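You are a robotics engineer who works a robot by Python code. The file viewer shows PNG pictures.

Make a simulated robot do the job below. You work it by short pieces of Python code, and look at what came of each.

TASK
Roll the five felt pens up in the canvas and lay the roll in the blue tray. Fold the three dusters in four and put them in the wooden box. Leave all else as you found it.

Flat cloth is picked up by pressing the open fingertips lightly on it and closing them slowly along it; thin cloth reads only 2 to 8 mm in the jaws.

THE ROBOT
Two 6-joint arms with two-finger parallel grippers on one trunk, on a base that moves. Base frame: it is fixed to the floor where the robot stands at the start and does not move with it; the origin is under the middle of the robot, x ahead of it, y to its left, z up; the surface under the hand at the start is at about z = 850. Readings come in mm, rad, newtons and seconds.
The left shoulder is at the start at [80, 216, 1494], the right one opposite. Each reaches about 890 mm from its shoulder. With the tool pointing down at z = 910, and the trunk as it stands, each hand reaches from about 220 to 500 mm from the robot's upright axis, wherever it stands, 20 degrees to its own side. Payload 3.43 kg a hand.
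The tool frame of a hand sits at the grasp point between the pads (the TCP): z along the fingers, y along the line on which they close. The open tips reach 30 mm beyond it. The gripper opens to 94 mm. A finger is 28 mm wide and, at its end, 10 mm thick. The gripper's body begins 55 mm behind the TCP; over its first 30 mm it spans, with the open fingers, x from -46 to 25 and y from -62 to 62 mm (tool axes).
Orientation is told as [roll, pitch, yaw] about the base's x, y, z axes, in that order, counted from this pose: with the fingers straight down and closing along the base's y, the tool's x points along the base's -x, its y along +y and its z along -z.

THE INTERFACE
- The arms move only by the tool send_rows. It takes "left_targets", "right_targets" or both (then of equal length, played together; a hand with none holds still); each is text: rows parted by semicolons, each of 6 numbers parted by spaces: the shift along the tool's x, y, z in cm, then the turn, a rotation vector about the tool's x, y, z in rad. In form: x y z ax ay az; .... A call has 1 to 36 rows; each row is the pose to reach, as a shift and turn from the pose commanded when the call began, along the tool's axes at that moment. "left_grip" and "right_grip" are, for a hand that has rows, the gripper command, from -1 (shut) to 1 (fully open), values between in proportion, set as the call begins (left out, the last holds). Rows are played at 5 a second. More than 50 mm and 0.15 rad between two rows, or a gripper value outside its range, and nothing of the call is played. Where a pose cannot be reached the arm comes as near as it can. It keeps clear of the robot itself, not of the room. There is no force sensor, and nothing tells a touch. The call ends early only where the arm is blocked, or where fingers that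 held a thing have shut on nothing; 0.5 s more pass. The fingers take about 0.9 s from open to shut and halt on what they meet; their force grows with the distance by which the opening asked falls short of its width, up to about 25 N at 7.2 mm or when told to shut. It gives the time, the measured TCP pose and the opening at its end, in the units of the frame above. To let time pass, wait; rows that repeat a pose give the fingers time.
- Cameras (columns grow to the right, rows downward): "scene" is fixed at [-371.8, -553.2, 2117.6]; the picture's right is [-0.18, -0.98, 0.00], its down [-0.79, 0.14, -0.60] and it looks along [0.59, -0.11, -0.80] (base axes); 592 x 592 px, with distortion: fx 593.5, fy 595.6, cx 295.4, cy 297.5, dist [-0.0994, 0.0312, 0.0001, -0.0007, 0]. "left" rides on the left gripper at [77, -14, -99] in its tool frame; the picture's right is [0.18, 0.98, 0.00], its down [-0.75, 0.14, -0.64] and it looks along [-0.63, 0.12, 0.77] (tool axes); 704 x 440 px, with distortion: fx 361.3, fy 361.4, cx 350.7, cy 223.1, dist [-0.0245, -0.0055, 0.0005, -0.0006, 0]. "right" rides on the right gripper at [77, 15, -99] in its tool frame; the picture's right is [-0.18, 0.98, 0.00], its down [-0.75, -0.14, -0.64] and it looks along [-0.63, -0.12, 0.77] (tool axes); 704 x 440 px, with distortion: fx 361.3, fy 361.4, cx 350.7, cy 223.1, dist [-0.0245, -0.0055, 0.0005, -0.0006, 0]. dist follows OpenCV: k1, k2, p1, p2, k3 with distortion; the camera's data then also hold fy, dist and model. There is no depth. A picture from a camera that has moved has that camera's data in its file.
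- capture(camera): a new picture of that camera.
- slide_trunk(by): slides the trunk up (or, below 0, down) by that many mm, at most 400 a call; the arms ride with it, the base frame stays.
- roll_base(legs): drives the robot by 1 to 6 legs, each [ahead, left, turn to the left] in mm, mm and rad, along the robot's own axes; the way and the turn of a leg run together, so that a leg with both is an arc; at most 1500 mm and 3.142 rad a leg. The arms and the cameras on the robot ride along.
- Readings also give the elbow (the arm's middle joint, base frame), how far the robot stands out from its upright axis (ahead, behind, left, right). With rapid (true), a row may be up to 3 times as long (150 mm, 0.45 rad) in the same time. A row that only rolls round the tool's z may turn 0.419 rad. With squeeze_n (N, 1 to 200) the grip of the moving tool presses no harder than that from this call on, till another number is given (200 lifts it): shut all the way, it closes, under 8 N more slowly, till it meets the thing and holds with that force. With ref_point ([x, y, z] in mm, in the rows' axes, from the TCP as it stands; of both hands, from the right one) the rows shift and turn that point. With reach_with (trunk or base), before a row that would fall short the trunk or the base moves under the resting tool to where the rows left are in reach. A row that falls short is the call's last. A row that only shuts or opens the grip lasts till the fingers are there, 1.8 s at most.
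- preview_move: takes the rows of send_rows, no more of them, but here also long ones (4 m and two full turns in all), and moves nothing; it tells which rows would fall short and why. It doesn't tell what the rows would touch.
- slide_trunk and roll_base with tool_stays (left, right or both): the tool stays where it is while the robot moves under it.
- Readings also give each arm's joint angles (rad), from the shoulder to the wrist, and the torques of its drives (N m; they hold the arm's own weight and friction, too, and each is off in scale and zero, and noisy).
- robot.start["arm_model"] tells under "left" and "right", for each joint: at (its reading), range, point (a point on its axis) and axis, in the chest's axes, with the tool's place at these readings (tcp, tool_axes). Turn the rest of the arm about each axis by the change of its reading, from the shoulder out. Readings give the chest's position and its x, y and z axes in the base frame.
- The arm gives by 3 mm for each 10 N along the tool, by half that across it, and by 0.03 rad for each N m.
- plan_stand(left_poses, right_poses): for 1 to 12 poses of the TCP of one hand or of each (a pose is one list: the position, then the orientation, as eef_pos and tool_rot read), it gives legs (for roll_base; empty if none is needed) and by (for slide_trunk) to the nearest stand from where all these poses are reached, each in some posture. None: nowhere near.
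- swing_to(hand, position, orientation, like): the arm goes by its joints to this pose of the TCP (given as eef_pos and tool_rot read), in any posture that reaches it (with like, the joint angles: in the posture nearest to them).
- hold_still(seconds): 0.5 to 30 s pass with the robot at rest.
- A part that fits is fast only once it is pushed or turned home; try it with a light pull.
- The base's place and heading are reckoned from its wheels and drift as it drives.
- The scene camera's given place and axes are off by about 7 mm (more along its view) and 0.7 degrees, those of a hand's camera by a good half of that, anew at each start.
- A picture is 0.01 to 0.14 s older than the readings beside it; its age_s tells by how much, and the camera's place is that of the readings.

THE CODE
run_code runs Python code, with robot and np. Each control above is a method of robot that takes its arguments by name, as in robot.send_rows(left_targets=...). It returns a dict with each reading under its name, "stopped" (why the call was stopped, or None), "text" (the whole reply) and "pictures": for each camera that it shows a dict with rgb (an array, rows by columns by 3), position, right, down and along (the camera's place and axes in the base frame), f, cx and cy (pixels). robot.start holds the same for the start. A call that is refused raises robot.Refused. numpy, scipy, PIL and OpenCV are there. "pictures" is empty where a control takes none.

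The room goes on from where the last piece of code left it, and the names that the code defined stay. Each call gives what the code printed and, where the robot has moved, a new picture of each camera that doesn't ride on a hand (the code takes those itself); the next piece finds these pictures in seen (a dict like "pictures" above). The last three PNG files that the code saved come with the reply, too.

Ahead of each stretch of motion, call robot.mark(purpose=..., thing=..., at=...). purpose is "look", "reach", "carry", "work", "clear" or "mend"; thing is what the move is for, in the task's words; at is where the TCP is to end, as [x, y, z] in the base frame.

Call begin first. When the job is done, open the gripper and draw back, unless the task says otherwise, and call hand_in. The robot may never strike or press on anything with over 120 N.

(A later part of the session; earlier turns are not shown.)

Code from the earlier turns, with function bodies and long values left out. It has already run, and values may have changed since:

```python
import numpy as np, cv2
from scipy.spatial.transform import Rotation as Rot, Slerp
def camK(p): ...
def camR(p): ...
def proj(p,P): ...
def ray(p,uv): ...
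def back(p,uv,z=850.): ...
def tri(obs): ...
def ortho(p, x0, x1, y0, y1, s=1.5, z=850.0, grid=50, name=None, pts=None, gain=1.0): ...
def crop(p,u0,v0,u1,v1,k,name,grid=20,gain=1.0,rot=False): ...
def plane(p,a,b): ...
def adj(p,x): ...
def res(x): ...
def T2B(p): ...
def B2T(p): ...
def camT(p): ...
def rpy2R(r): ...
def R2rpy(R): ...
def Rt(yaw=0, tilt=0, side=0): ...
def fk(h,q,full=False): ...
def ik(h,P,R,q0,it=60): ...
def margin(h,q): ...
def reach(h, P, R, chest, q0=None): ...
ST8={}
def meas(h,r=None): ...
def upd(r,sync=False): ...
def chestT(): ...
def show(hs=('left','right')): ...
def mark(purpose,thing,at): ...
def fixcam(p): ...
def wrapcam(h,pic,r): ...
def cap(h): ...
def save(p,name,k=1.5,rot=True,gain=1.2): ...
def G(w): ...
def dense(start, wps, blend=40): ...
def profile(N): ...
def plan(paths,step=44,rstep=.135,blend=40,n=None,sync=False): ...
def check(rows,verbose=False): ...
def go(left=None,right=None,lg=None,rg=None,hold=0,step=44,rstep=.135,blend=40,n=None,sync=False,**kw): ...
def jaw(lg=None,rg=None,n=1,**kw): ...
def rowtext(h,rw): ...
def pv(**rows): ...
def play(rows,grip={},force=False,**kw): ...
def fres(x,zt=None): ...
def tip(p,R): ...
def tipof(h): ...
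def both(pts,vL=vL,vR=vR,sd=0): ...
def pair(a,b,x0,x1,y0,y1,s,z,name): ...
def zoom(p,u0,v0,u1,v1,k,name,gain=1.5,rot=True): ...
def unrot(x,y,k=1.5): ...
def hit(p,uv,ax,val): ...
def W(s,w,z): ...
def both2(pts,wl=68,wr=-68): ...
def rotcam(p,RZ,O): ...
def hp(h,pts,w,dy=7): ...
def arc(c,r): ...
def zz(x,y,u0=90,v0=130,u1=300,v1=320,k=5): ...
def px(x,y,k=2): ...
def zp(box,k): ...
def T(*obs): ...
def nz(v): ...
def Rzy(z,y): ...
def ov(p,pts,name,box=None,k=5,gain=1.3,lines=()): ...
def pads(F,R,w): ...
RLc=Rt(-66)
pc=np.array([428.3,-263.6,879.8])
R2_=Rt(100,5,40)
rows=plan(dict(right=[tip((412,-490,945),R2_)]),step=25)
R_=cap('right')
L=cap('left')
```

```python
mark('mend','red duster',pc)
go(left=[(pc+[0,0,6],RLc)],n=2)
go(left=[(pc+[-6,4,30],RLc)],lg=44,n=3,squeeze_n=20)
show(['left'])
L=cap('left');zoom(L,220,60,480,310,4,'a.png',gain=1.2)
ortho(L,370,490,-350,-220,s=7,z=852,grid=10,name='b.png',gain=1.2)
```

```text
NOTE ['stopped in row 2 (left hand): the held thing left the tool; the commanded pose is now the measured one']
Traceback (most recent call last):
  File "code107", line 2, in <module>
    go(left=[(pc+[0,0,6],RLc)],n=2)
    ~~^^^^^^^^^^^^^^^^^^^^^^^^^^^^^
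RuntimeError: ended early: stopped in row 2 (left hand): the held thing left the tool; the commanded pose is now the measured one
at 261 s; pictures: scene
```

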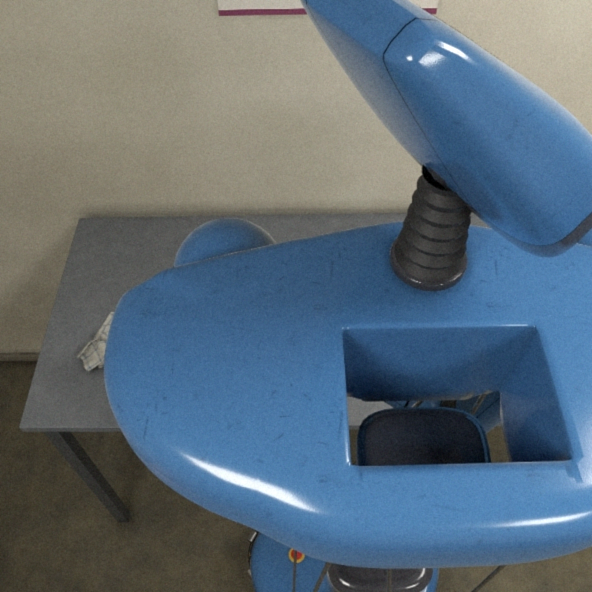

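```python
show(['left'])
go(left=[(pc+[-6,0,32],RLc)],lg=46,n=3,squeeze_n=20)
show(['left'])
L=cap('left');zoom(L,220,60,480,310,4,'a.png',gain=1.2)
ortho(L,370,490,-380,-220,s=6,z=852,grid=10,name='b.png',gain=1.2)
```

```text
left at [ 428.5 -263.4  886. ] err [0. 0. 0.] [0. 0. 0.] w 0.0 q [ 0.79  0.    0.    1.56  0.   -1.57 -1.95]
t 261.0 stopped stopped in row 2 (left hand): the held thing left the tool; the commanded pose is now the measured one chest [ 101.7 -733.9 1493.4]
left at [ 422.3 -264.1  912.1] err [ 0.  -0.5  0.3] [-0.001  0.002 -0.003] w 46.2 q [ 0.8  -0.02  0.    1.66  0.   -1.65 -1.96]
t 261.9 stopped None chest [ 101.7 -733.9 1493.4]
at 262 s; pictures: scene, a.png, b.png
```

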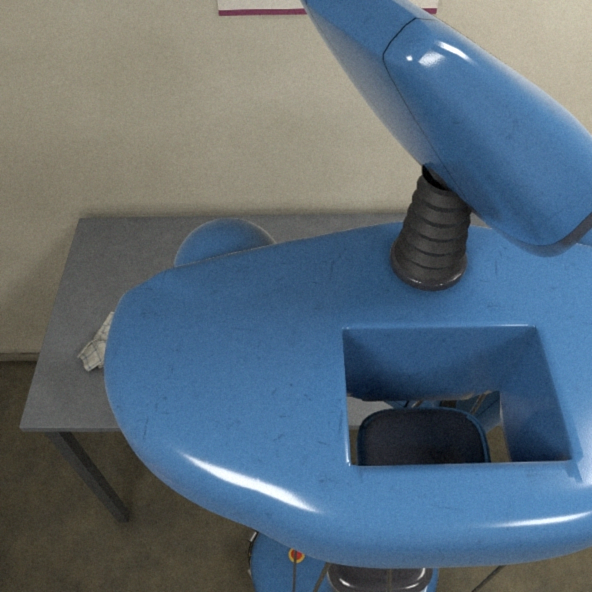

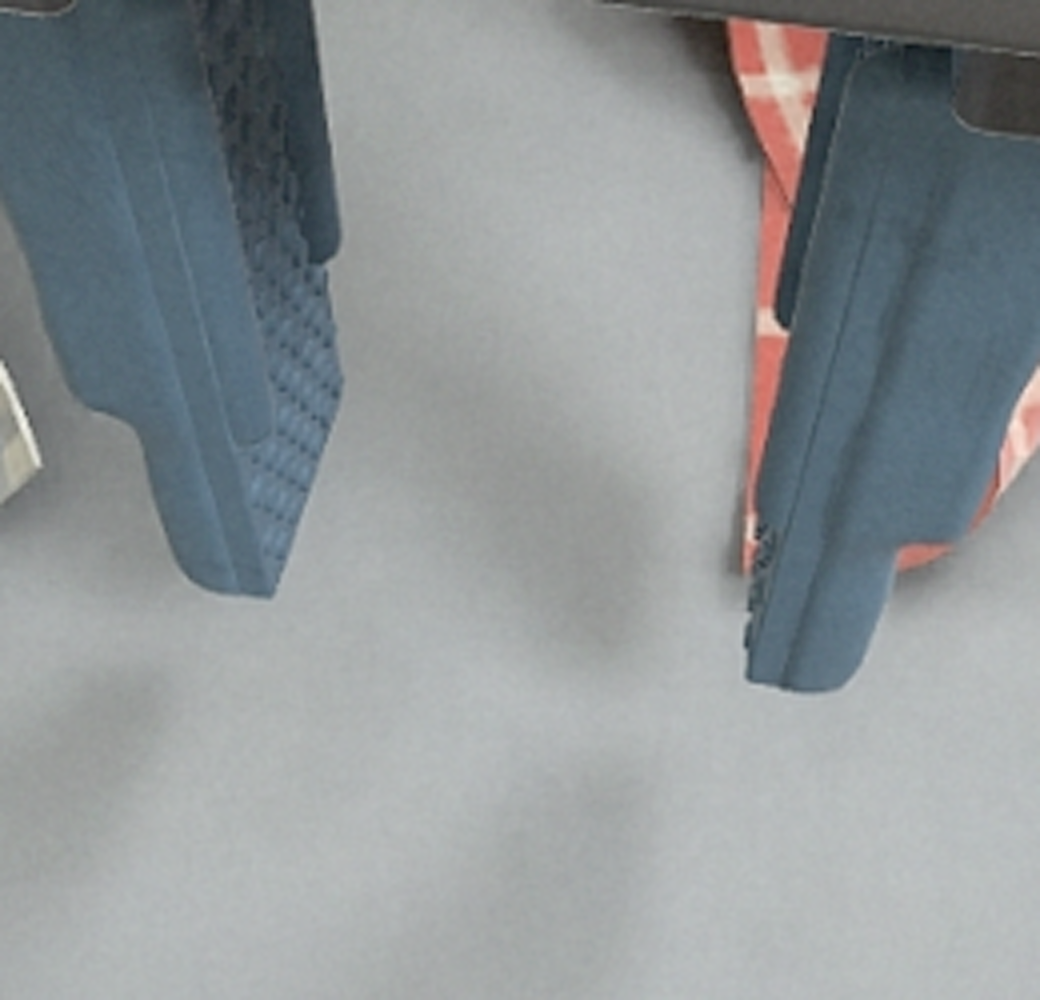

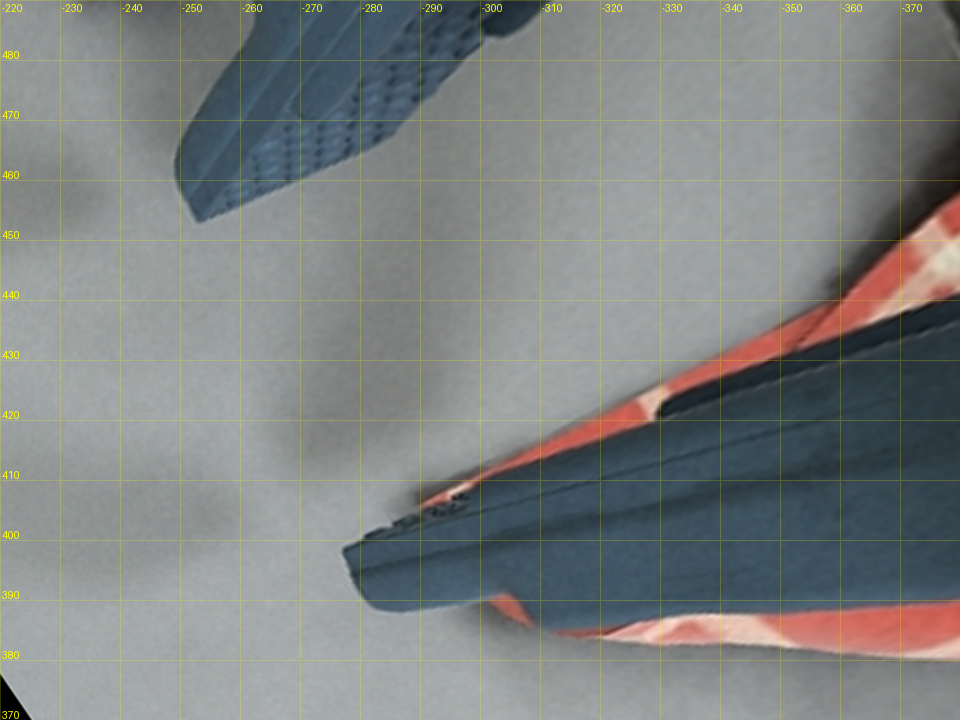

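```python
mark('work','red duster',(490,-540,1105))
R3=Rt(95,30,35)
paths=dict(right=[tip((500,-530,1085),R3)],left=[((430,-275,945),Rt(-90,0,-35))])
rows=plan(paths,step=30);print(check(rows,True),pv(**rows))
try: play(rows,{'left':60})
except RuntimeError as e: print(e)
show()
R_=cap('right');save(R_,'r.png',k=2,gain=1.5);L=cap('left');save(L,'l.png',k=2,gain=1.1)
```

```text
right 7 rows; margin 0.57 jump 0.08 end [-0.95  0.06  0.    1.99 -0.07 -1.25 -0.71]
UNREACHABLE left 5 [ 429. -274.  943.] [ 0.96  0.22  0.    1.37  0.36 -2.01 -2.41] 8.8
left 7 rows; margin 0.0 jump 0.1 end [ 0.96  0.22  0.    1.37  0.36 -2.01 -2.41]
False left hand would fall short: row 6, 7 (row 6: joint 5 at its end (1 is at the shoulder); short by 3.0 mm and 0.052 rad; no clear posture reaches the last pose from here; it does with the base -71.0 mm ahead and 71.0 to the left; it does with the tool turned by [0.262, -0.052, 0.0] rad about the base axes; with reach_with the robot looks for a place from which the rows are in reach)
UNREACHABLE left 5 [ 429. -274.  943.] [ 0.96  0.22  0.    1.37  0.36 -2.01 -2.41] 8.8
unreachable
left at [ 422.3 -264.1  912.1] err [ 0.  -0.5  0.3] [-0.001  0.002 -0.003] w 46.2 q [ 0.8  -0.02  0.    1.66  0.   -1.65 -1.96]
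right at [ 410.  -509.9  968.1] err [ 0.4 -0.6  0.2] [-0.002  0.001  0.004] w 2.9 q [-0.96  0.05  0.    1.61  0.35 -1.05 -0.86]
t 261.9 stopped None chest [ 101.7 -733.9 1493.4]
at 262 s; pictures: scene, r.png, l.png
```

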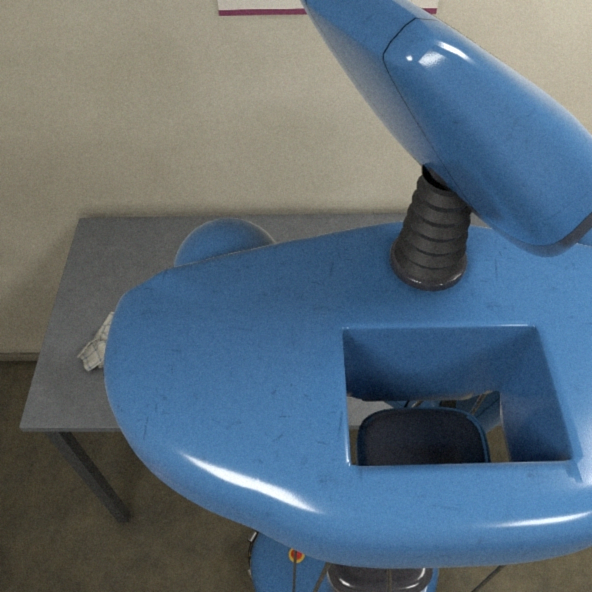

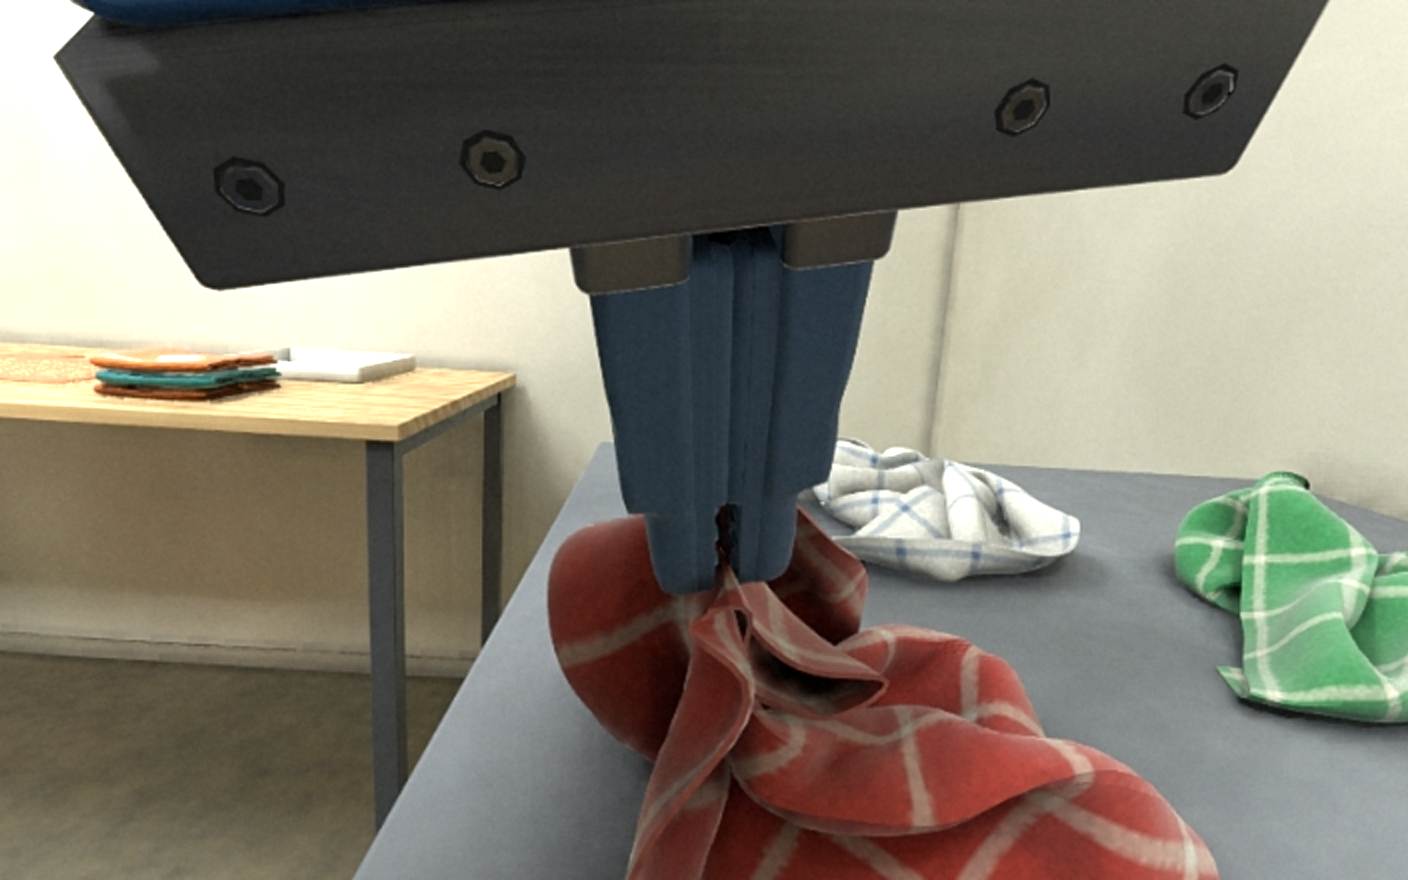

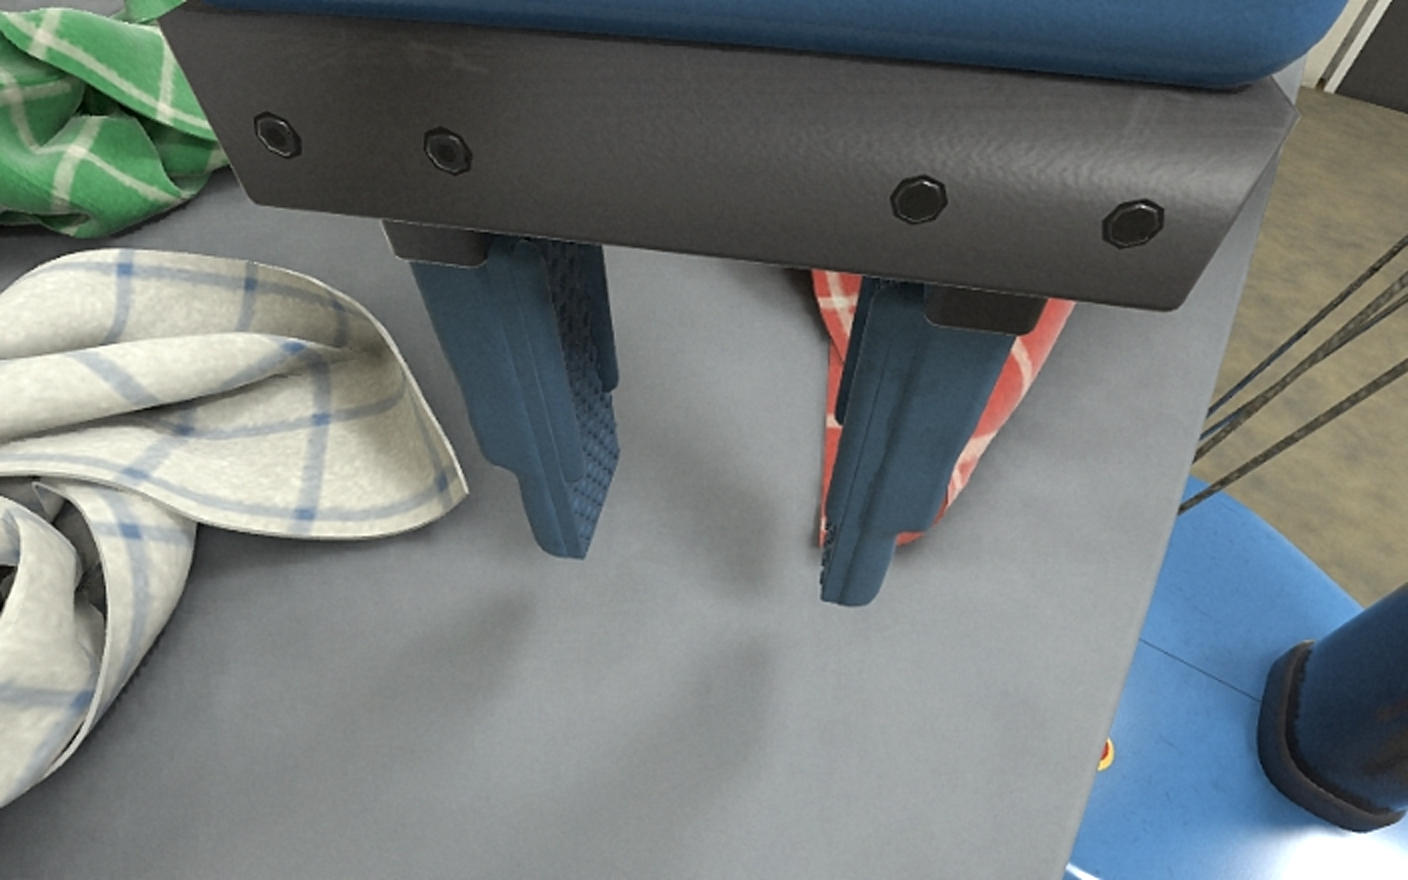

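```python
mark('work','red duster',(505,-720,1110))
R3=Rt(95,35,30)
paths=dict(right=[tip((470,-580,1060),Rt(97,25,35)),tip((530,-700,1095),R3)],left=[((425,-330,945),Rt(-80,5,-10)),((440,-455,950),Rt(-88,15,-35))])
rows=plan(paths,step=32);print(check(rows,True),pv(**rows))
try: play(rows,{'left':60})
except RuntimeError as e: print(e)
show()
R_=cap('right');save(R_,'r.png',k=2,gain=1.5);L=cap('left');save(L,'l.png',k=2,gain=1.1)
```

```text
right 11 rows; margin 0.28 jump 0.11 end [-0.56 -0.19  0.    2.29  0.11 -1.3  -1.08]
left 11 rows; margin 0.19 jump 0.08 end [ 0.7  -0.22  0.    1.84  0.65 -1.8  -2.15]
True every row is in reach
left at [ 440.1 -455.7  950.7] err [ 0.1 -0.7  0.7] [ 0.004 -0.     0.003] w 60.2 q [ 0.7  -0.22  0.    1.85  0.65 -1.8  -2.14]
right at [ 514.4 -714.1 1116.8] err [ 0.8 -0.   1. ] [0.002 0.002 0.002] w 2.9 q [-0.56 -0.19  0.    2.29  0.11 -1.3  -1.08]
t 264.5 stopped None chest [ 101.6 -734.1 1493.4]
at 267 s; pictures: scene, r.png, l.png
```

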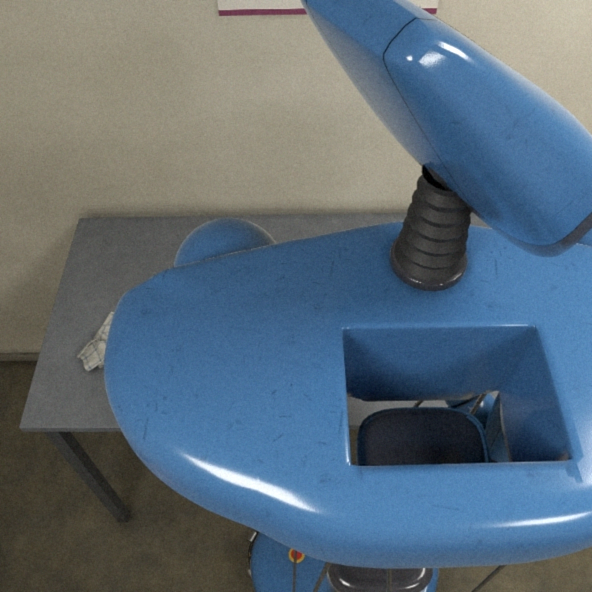

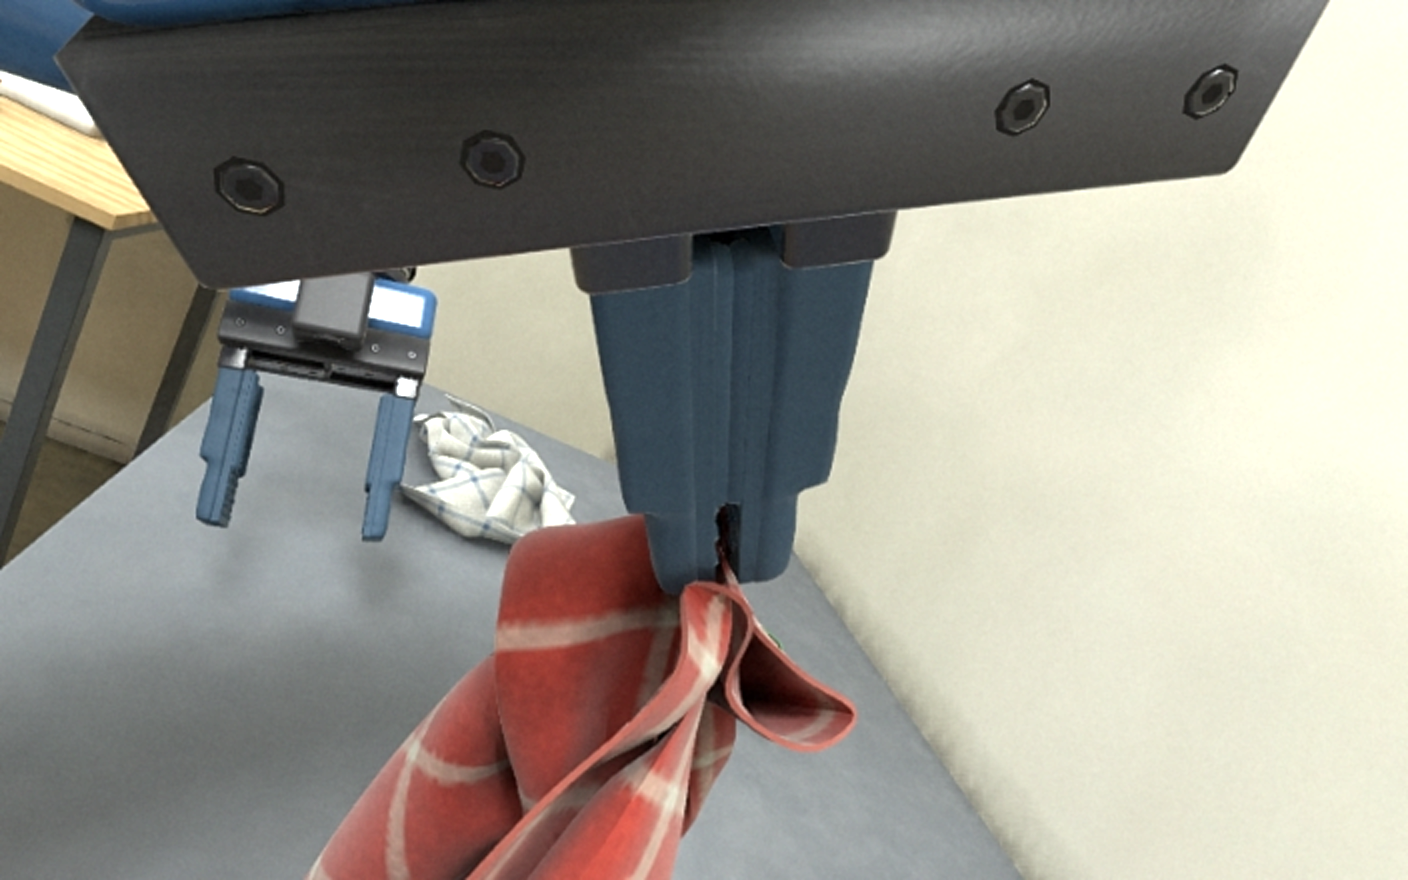

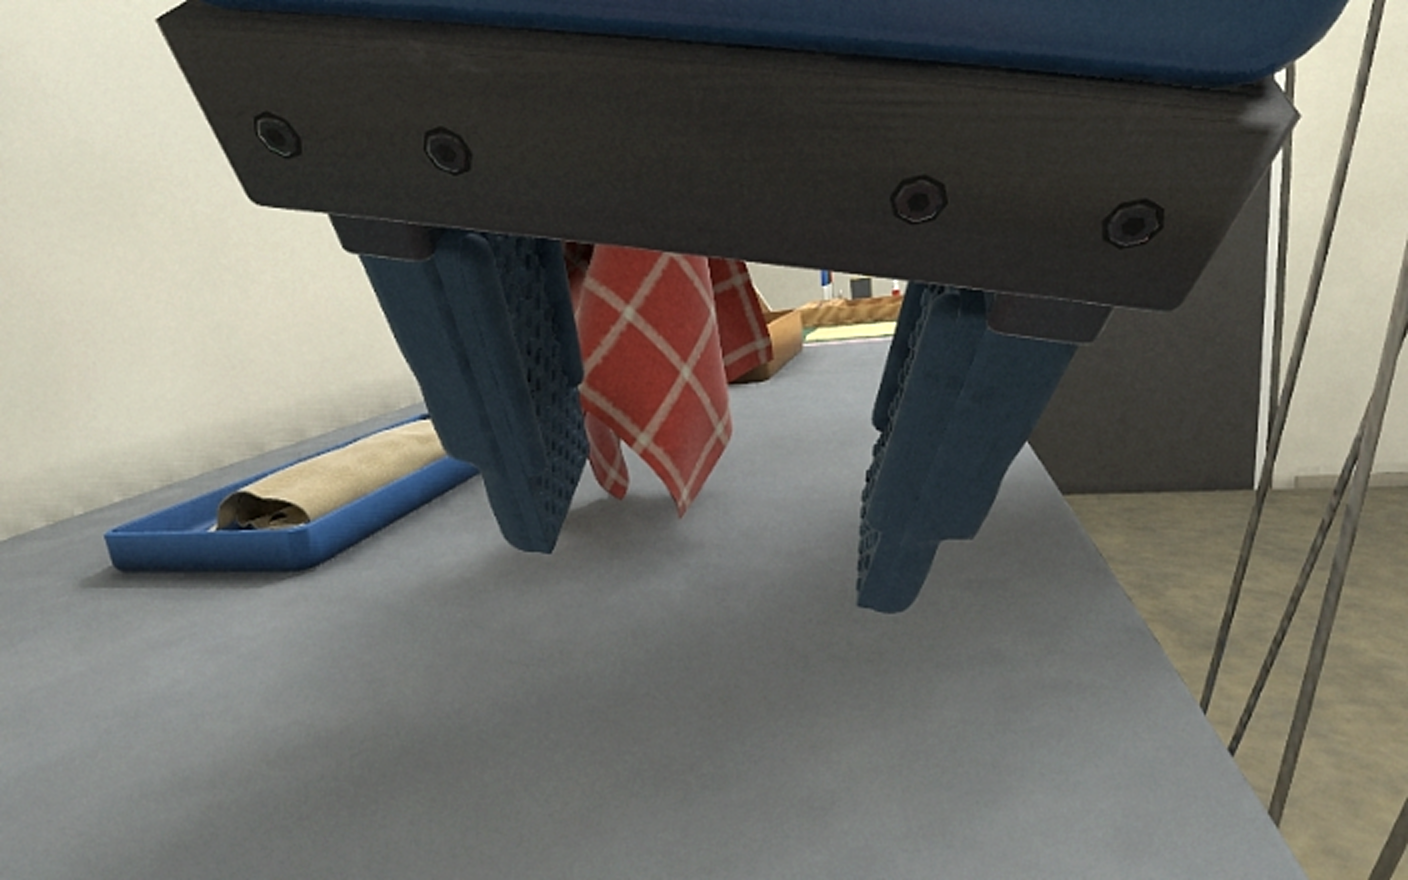

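```python
Lc=L
for z in (851,856,865): print(z,back(L,px(682,517),z).round(),back(L,px(620,498),z).round())
print(L['position'])
zoom(L,290,150,440,330,6,'a.png',gain=1.6)
```

```text
851 [ 526. -682.  851.] [ 576. -717.  851.]
856 [ 522. -669.  856.] [ 569. -702.  856.]
865 [ 513. -644.  865.] [ 557. -675.  865.]
[ 404.84597582 -332.93281782  979.00638235]
at 267 s; pictures: a.png
```

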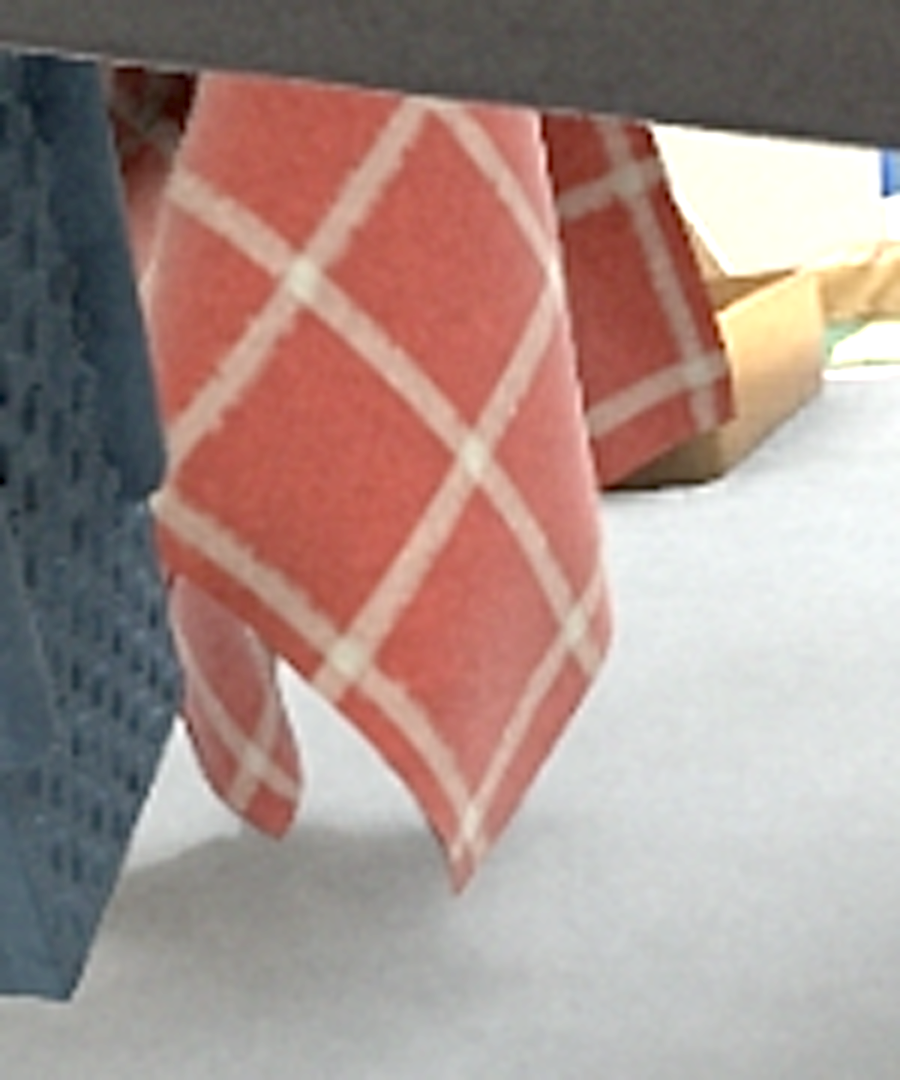

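```python
mark('reach','red duster',(520,-690,880))
paths=dict(right=[tip((525,-790,1020),Rt(95,25,30))],left=[((505,-640,955),Rt(-90,3,-10))])
rows=plan(paths,step=32);print(check(rows,True),pv(**rows))
try: play(rows,{'left':56})
except RuntimeError as e: print(e)
show()
R_=cap('right');save(R_,'r.png',k=2,gain=1.5);L=cap('left');save(L,'l.png',k=2,gain=1.1)
```

```text
right 8 rows; margin 0.28 jump 0.06 end [-0.18 -0.27  0.    2.17  0.42 -1.36 -1.45]
left 8 rows; margin 0.25 jump 0.16 end [-0.27 -0.08  0.    1.85  0.15 -1.67 -1.28]
True every row is in reach
left at [ 504.6 -640.4  955.1] err [-0.4 -0.4  0.1] [-0.002 -0.001  0.002] w 56.2 q [-0.27 -0.09  0.    1.86  0.16 -1.67 -1.28]
right at [ 514.3 -805.  1044.3] err [ 1.4 -0.4  1. ] [ 0.    -0.002  0.003] w 2.9 q [-0.18 -0.26  0.    2.17  0.43 -1.37 -1.45]
t 268.8 stopped None chest [ 101.5 -734.1 1493.4]
at 269 s; pictures: scene, r.png, l.png
```

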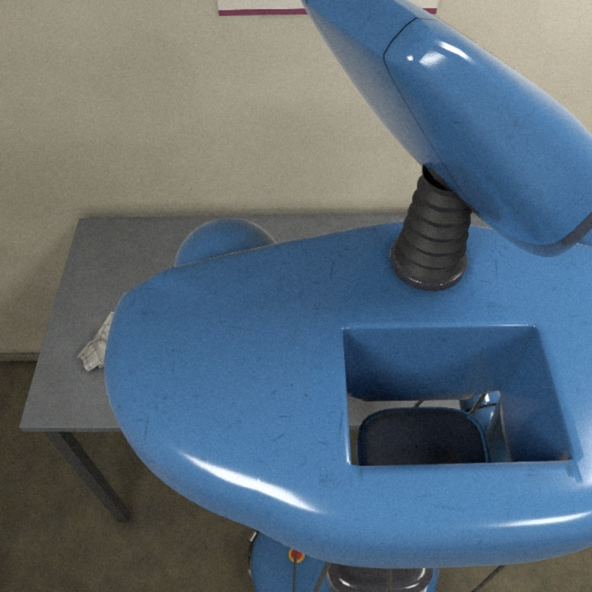

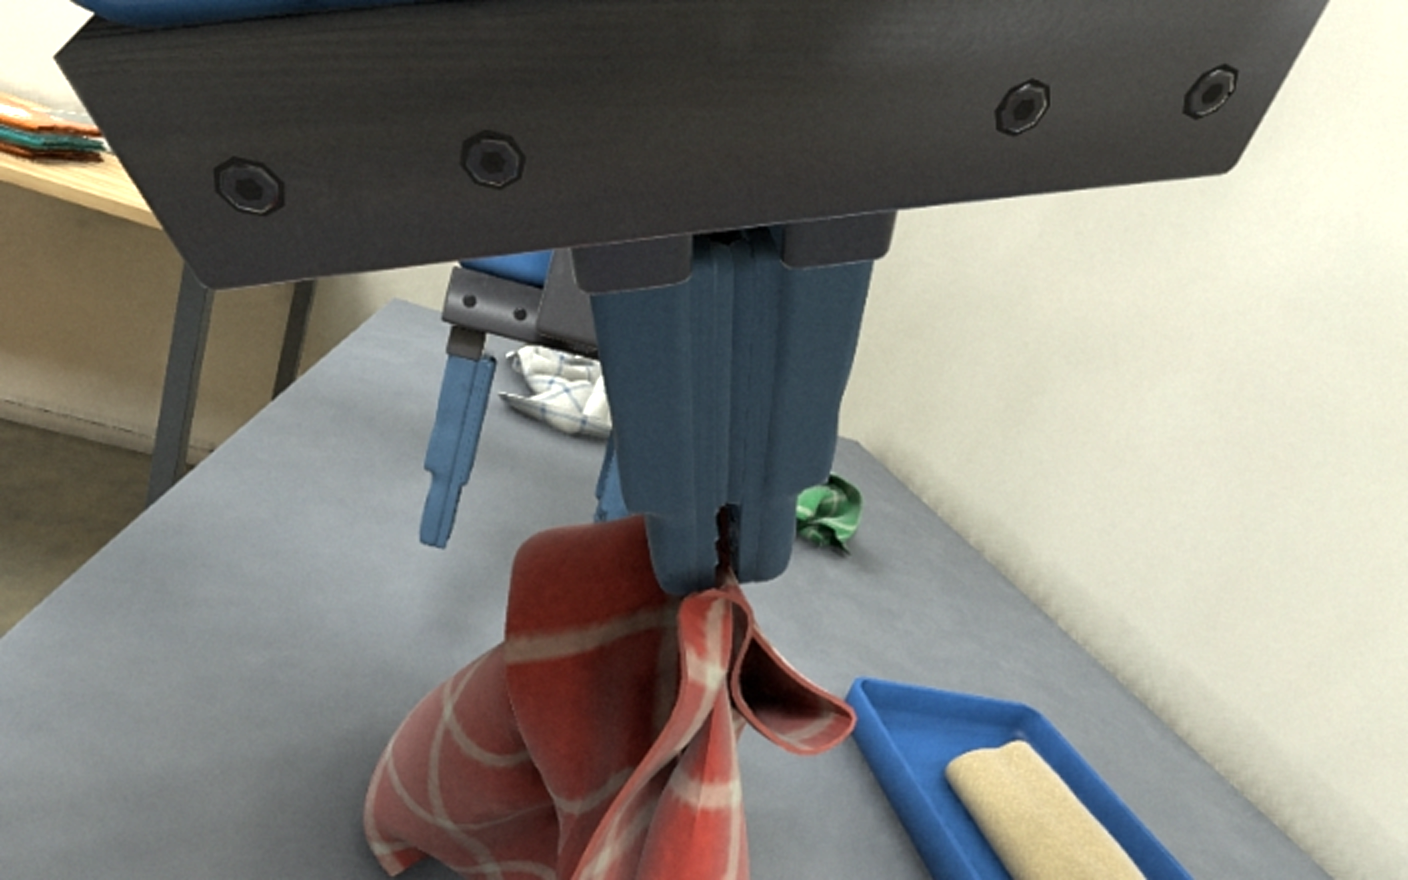

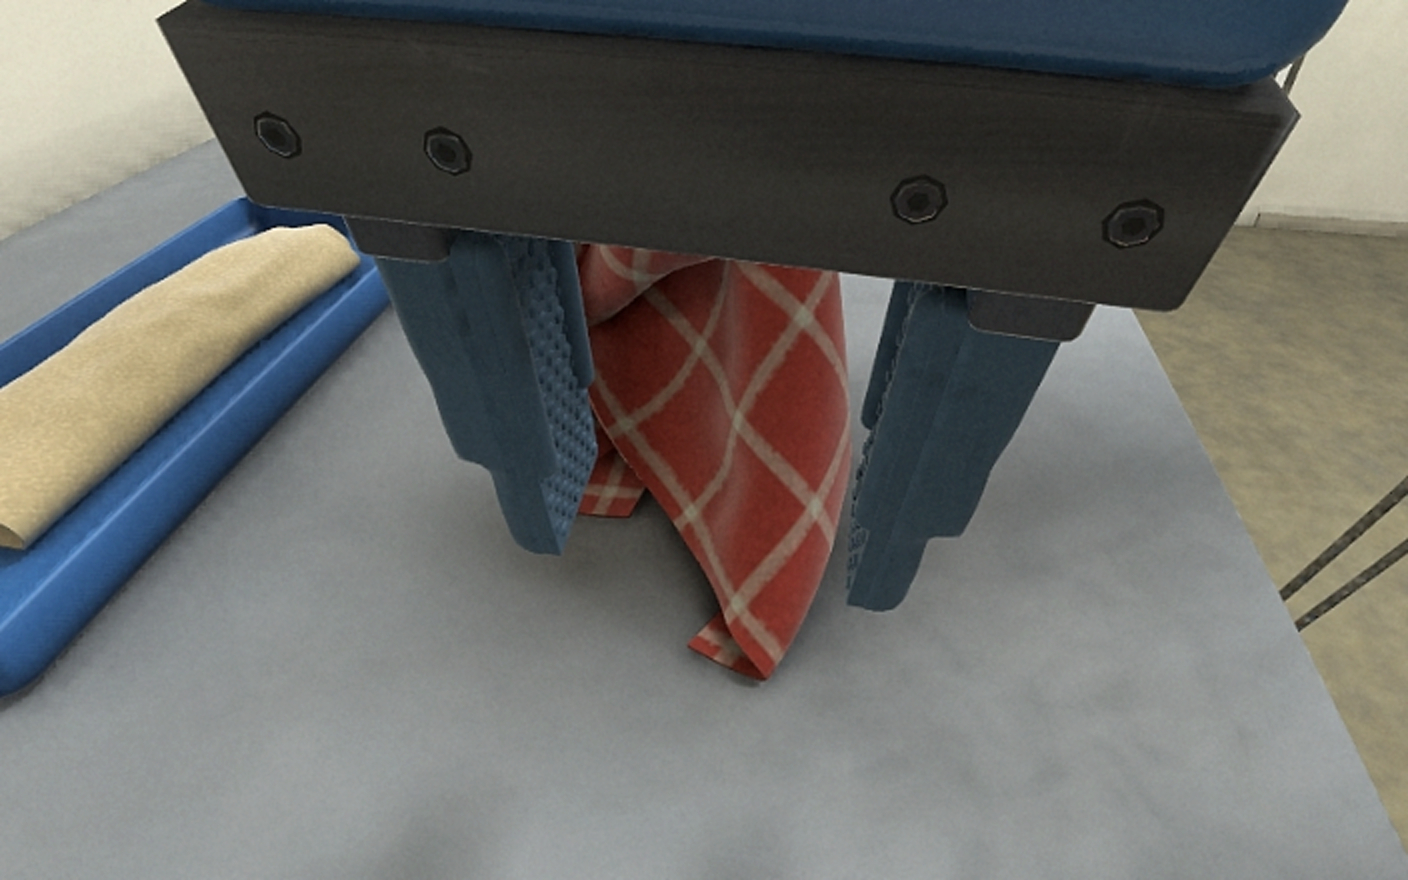

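```python
for v in (-700,-735,-770): print(hit(Lc,px(772,362),1,v).round())
print(T((L,px(768,680)),(R_,px(393,876))))
ch=chestT()[0]
for P,R in [((600,-760,1190),Rt(0,45,25)),((600,-760,1190),Rt(-30,45,25)),((600,-760,1190),Rt(-60,45,25)),((600,-760,1190),Rt(-90,45,10)),((600,-800,1190),Rt(-60,45,0))]:
    print('R',reach('right',*tip(P,R),ch,ST8['right_joint angles']))
for P,R in [((590,-560,1020),Rt(-90,20,-60)),((590,-640,1020),Rt(-90,20,-60)),((590,-700,1020),Rt(-90,20,-70)),((560,-700,1020),Rt(-90,45,-55)),((560,-620,1020),Rt(-90,45,-55))]:
    print('L',R[:,2].round(2),R[:,1].round(2),reach('left',*tip(P,R),ch,ST8['left_joint angles']))
```

```text
[ 473. -700.  928.]
[ 480. -735.  924.]
[ 486. -770.  919.]
(array([ 495.6, -692.4,  793.5]), array([0.5, 0.5]))
R (array([-0.37, -0.01,  0.  ,  2.4 ,  0.11, -1.49,  0.41]), 0.0, 0.17, array([ 211., -938., 1131.]))
R (array([-0.37, -0.01,  0.  ,  2.4 ,  0.11, -1.49,  0.94]), 0.0, 0.17, array([ 211., -938., 1131.]))
R (array([-0.37, -0.01,  0.  ,  2.4 ,  0.11, -1.49,  1.46]), 0.0, 0.17, array([ 211., -938., 1131.]))
R (array([-0.54,  0.07,  0.  ,  2.37, -0.23, -1.66,  2.  ]), 0.0, 0.2, array([ 235., -917., 1135.]))
R (array([-0.53,  0.07,  0.  ,  2.38, -0.37, -1.73,  1.38]), 0.0, 0.19, array([ 235., -918., 1135.]))
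L [ 0.28 -0.85 -0.45] [0.95 0.16 0.28] (array([ 0.43,  0.06,  0.  ,  1.61,  1.11, -1.71, -1.86]), 0.0, 0.3, array([ 233., -494., 1134.]))
L [ 0.28 -0.85 -0.45] [0.95 0.16 0.28] (array([ 0.22, -0.02,  0.  ,  1.69,  1.1 , -1.53, -1.76]), 0.0, 0.48, array([ 212., -511., 1131.]))
L [ 0.26 -0.92 -0.3 ] [0.95 0.19 0.26] (array([ 0.1 , -0.01,  0.  ,  1.57,  1.27, -1.39, -1.81]), 0.0, 0.61, array([ 213., -515., 1131.]))
L [ 0.6  -0.73 -0.32] [0.73 0.33 0.6 ] (array([-0.04, -0.32,  0.  ,  1.88,  1.15, -0.89, -1.99]), 0.0, 0.69, array([ 102., -515., 1138.]))
L [ 0.6  -0.73 -0.32] [0.73 0.33 0.6 ] (array([ 0.29, -0.29,  0.  ,  1.86,  1.22, -1.19, -2.13]), 0.0, 0.71, array([ 115., -538., 1136.]))
at 269 s; pictures: none, as the robot has not moved
```

```python
mark('reach','red duster',(590,-690,1030))
RA=Rt(-20,45,20);RB=Rt(-90,25,-55)
paths=dict(right=[tip((560,-790,1130),Rt(40,38,25)),tip((610,-780,1195),RA)],left=[((520,-590,985),Rt(-90,12,-30)),tip((570,-600,1020),RB)])
rows=plan(paths,step=36,rstep=.14);print(check(rows,True),pv(**rows))
try: play(rows,{'left':60})
except RuntimeError as e: print(e)
show()
```

```text
right 15 rows; margin 0.15 jump 0.17 end [-0.35  0.03  0.    2.4   0.05 -1.57  0.72]
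left 15 rows; margin 0.35 jump 0.07 end [ 0.32 -0.09  0.    1.8   1.05 -1.55 -1.83]
True every row is in reach
left at [ 558.7 -576.7 1035.5] err [-0.5 -0.4  0.7] [-0.002 -0.003  0.002] w 60.2 q [ 0.32 -0.1   0.    1.81  1.05 -1.55 -1.83]
right at [ 590.9 -788.7 1215.8] err [1.7 0.5 1.2] [0.    0.005 0.003] w 2.9 q [-0.34  0.04  0.    2.4   0.06 -1.58  0.72]
t 272.8 stopped None chest [ 101.5 -734.1 1493.4]
at 273 s; pictures: scene
```

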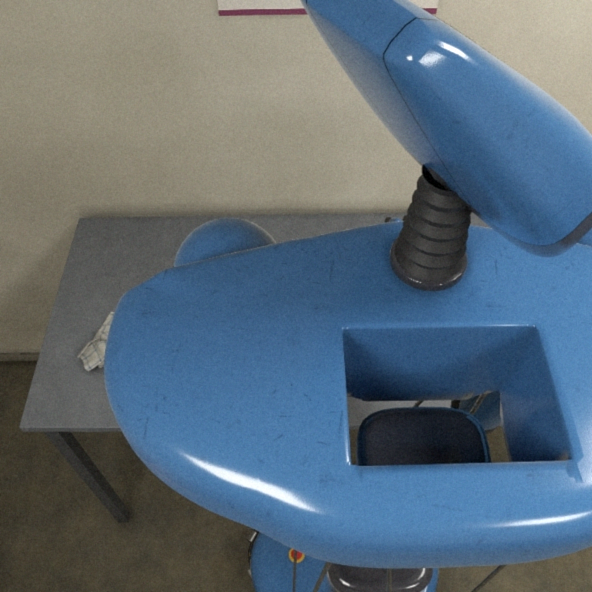

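```python
R_=cap('right');save(R_,'r.png',k=2,gain=1.3);L=cap('left');save(L,'l.png',k=2,gain=1.3)
```

```text
at 276 s; pictures: r.png, l.png
```

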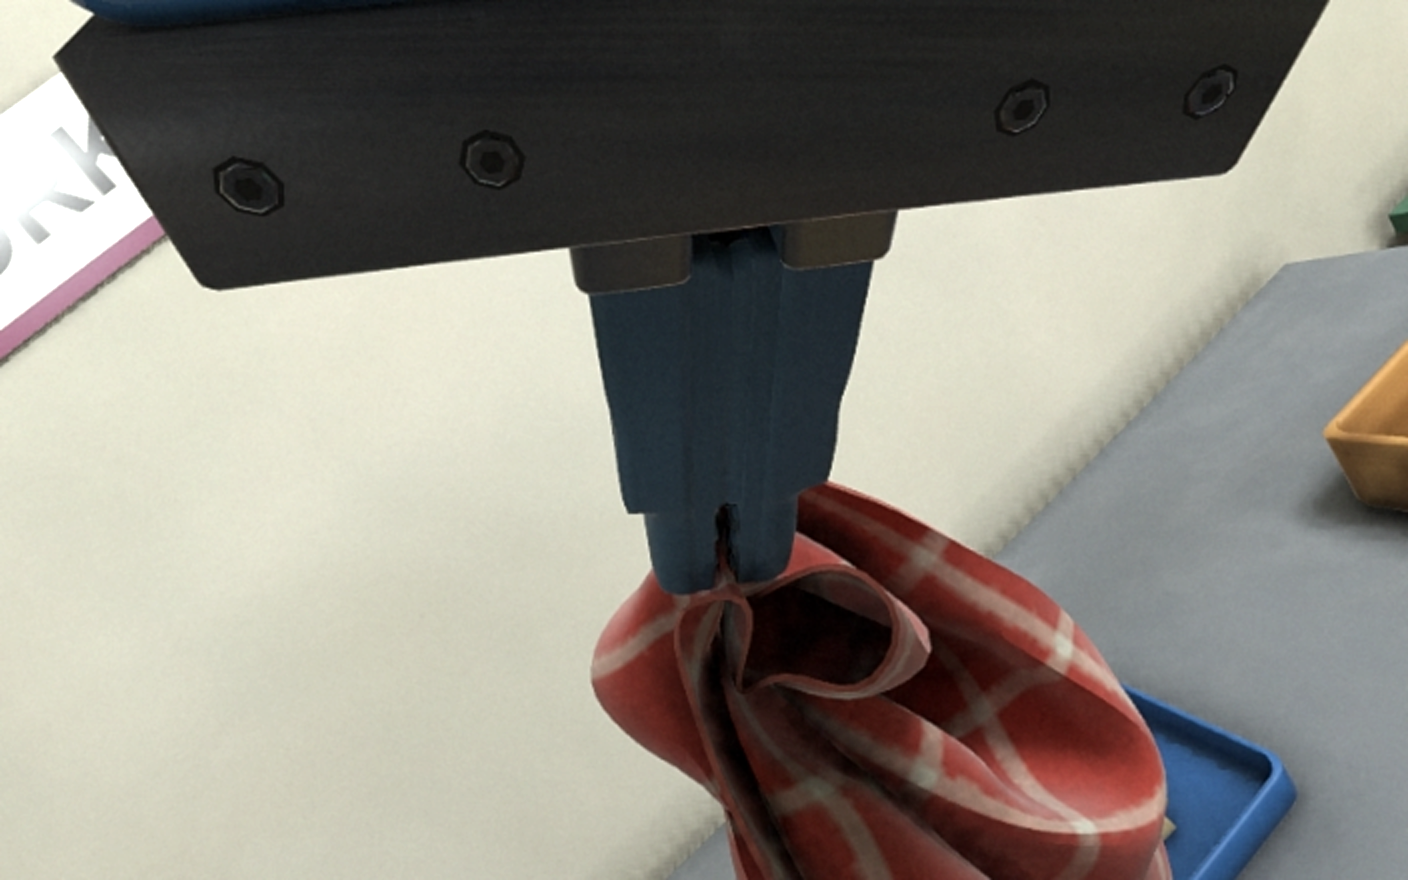

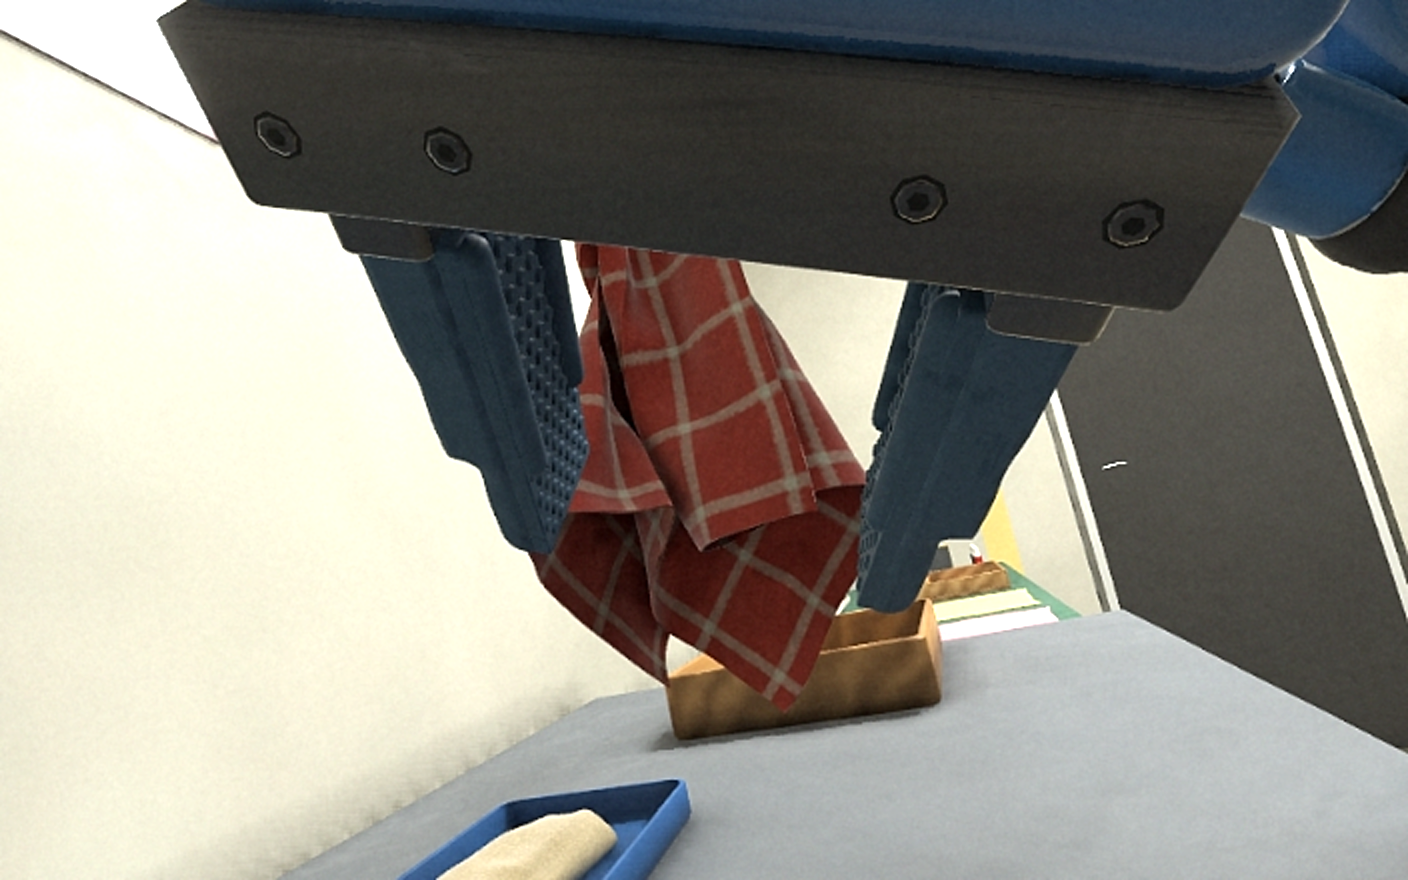

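```python
def Rae(az,el,roll=0):
    # fingers toward azimuth az, el degrees below level, jaws level, camera underneath
    a,e=np.radians([az,el]);z=np.array([np.cos(a)*np.cos(e),np.sin(a)*np.cos(e),-np.sin(e)]);y=np.array([-np.sin(a),np.cos(a),0])
    return np.c_[np.cross(y,z),y,z]@Rot.from_euler('z',roll,degrees=True).as_matrix()
RA=Rt(-85,45,12);RB=Rae(-60,20)
print(RB[:,0].round(2))
paths=dict(right=[tip((610,-780,1195),RA)],left=[tip((555,-615,1022),RB)])
rows=plan(paths,step=36,rstep=.14);print(check(rows,True),pv(**rows))
try: play(rows)
except RuntimeError as e: print(e)
show()
```

```text
[-0.17  0.3  -0.94]
right 10 rows; margin 0.16 jump 0.13 end [-0.44  0.07  0.    2.39 -0.13 -1.65  1.86]
left 10 rows; margin 0.46 jump 0.04 end [ 0.34 -0.21  0.    1.8   1.21 -1.41 -1.48]
True every row is in reach
left at [ 540.9 -590.4 1032.3] err [-0.   0.2  0. ] [ 0.001  0.001 -0.002] w 60.2 q [ 0.34 -0.21  0.    1.8   1.21 -1.41 -1.48]
right at [ 590.4 -784.9 1216.6] err [1.4 0.7 1. ] [-0.006 -0.     0.001] w 2.9 q [-0.44  0.07  0.    2.38 -0.14 -1.66  1.86]
t 278.0 stopped None chest [ 101.7 -733.9 1493.4]
at 278 s; pictures: scene
```

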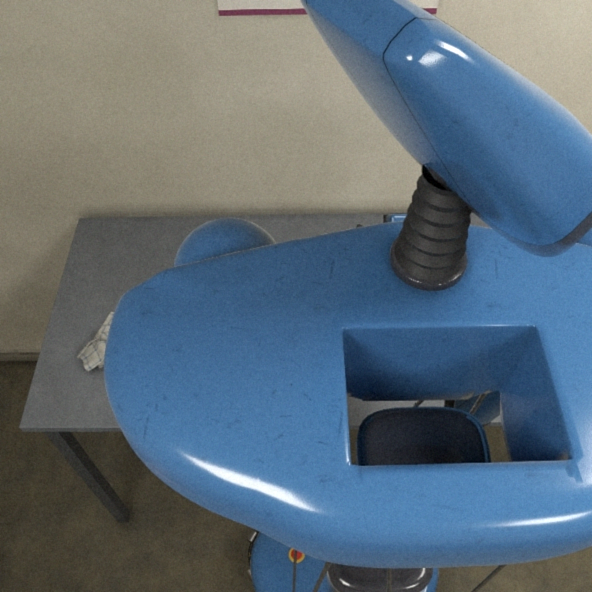

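```python
R_=cap('right');save(R_,'r.png',k=2,gain=1.3);L=cap('left');save(L,'l.png',k=2,gain=1.3)
```

```text
at 281 s; pictures: r.png, l.png
```

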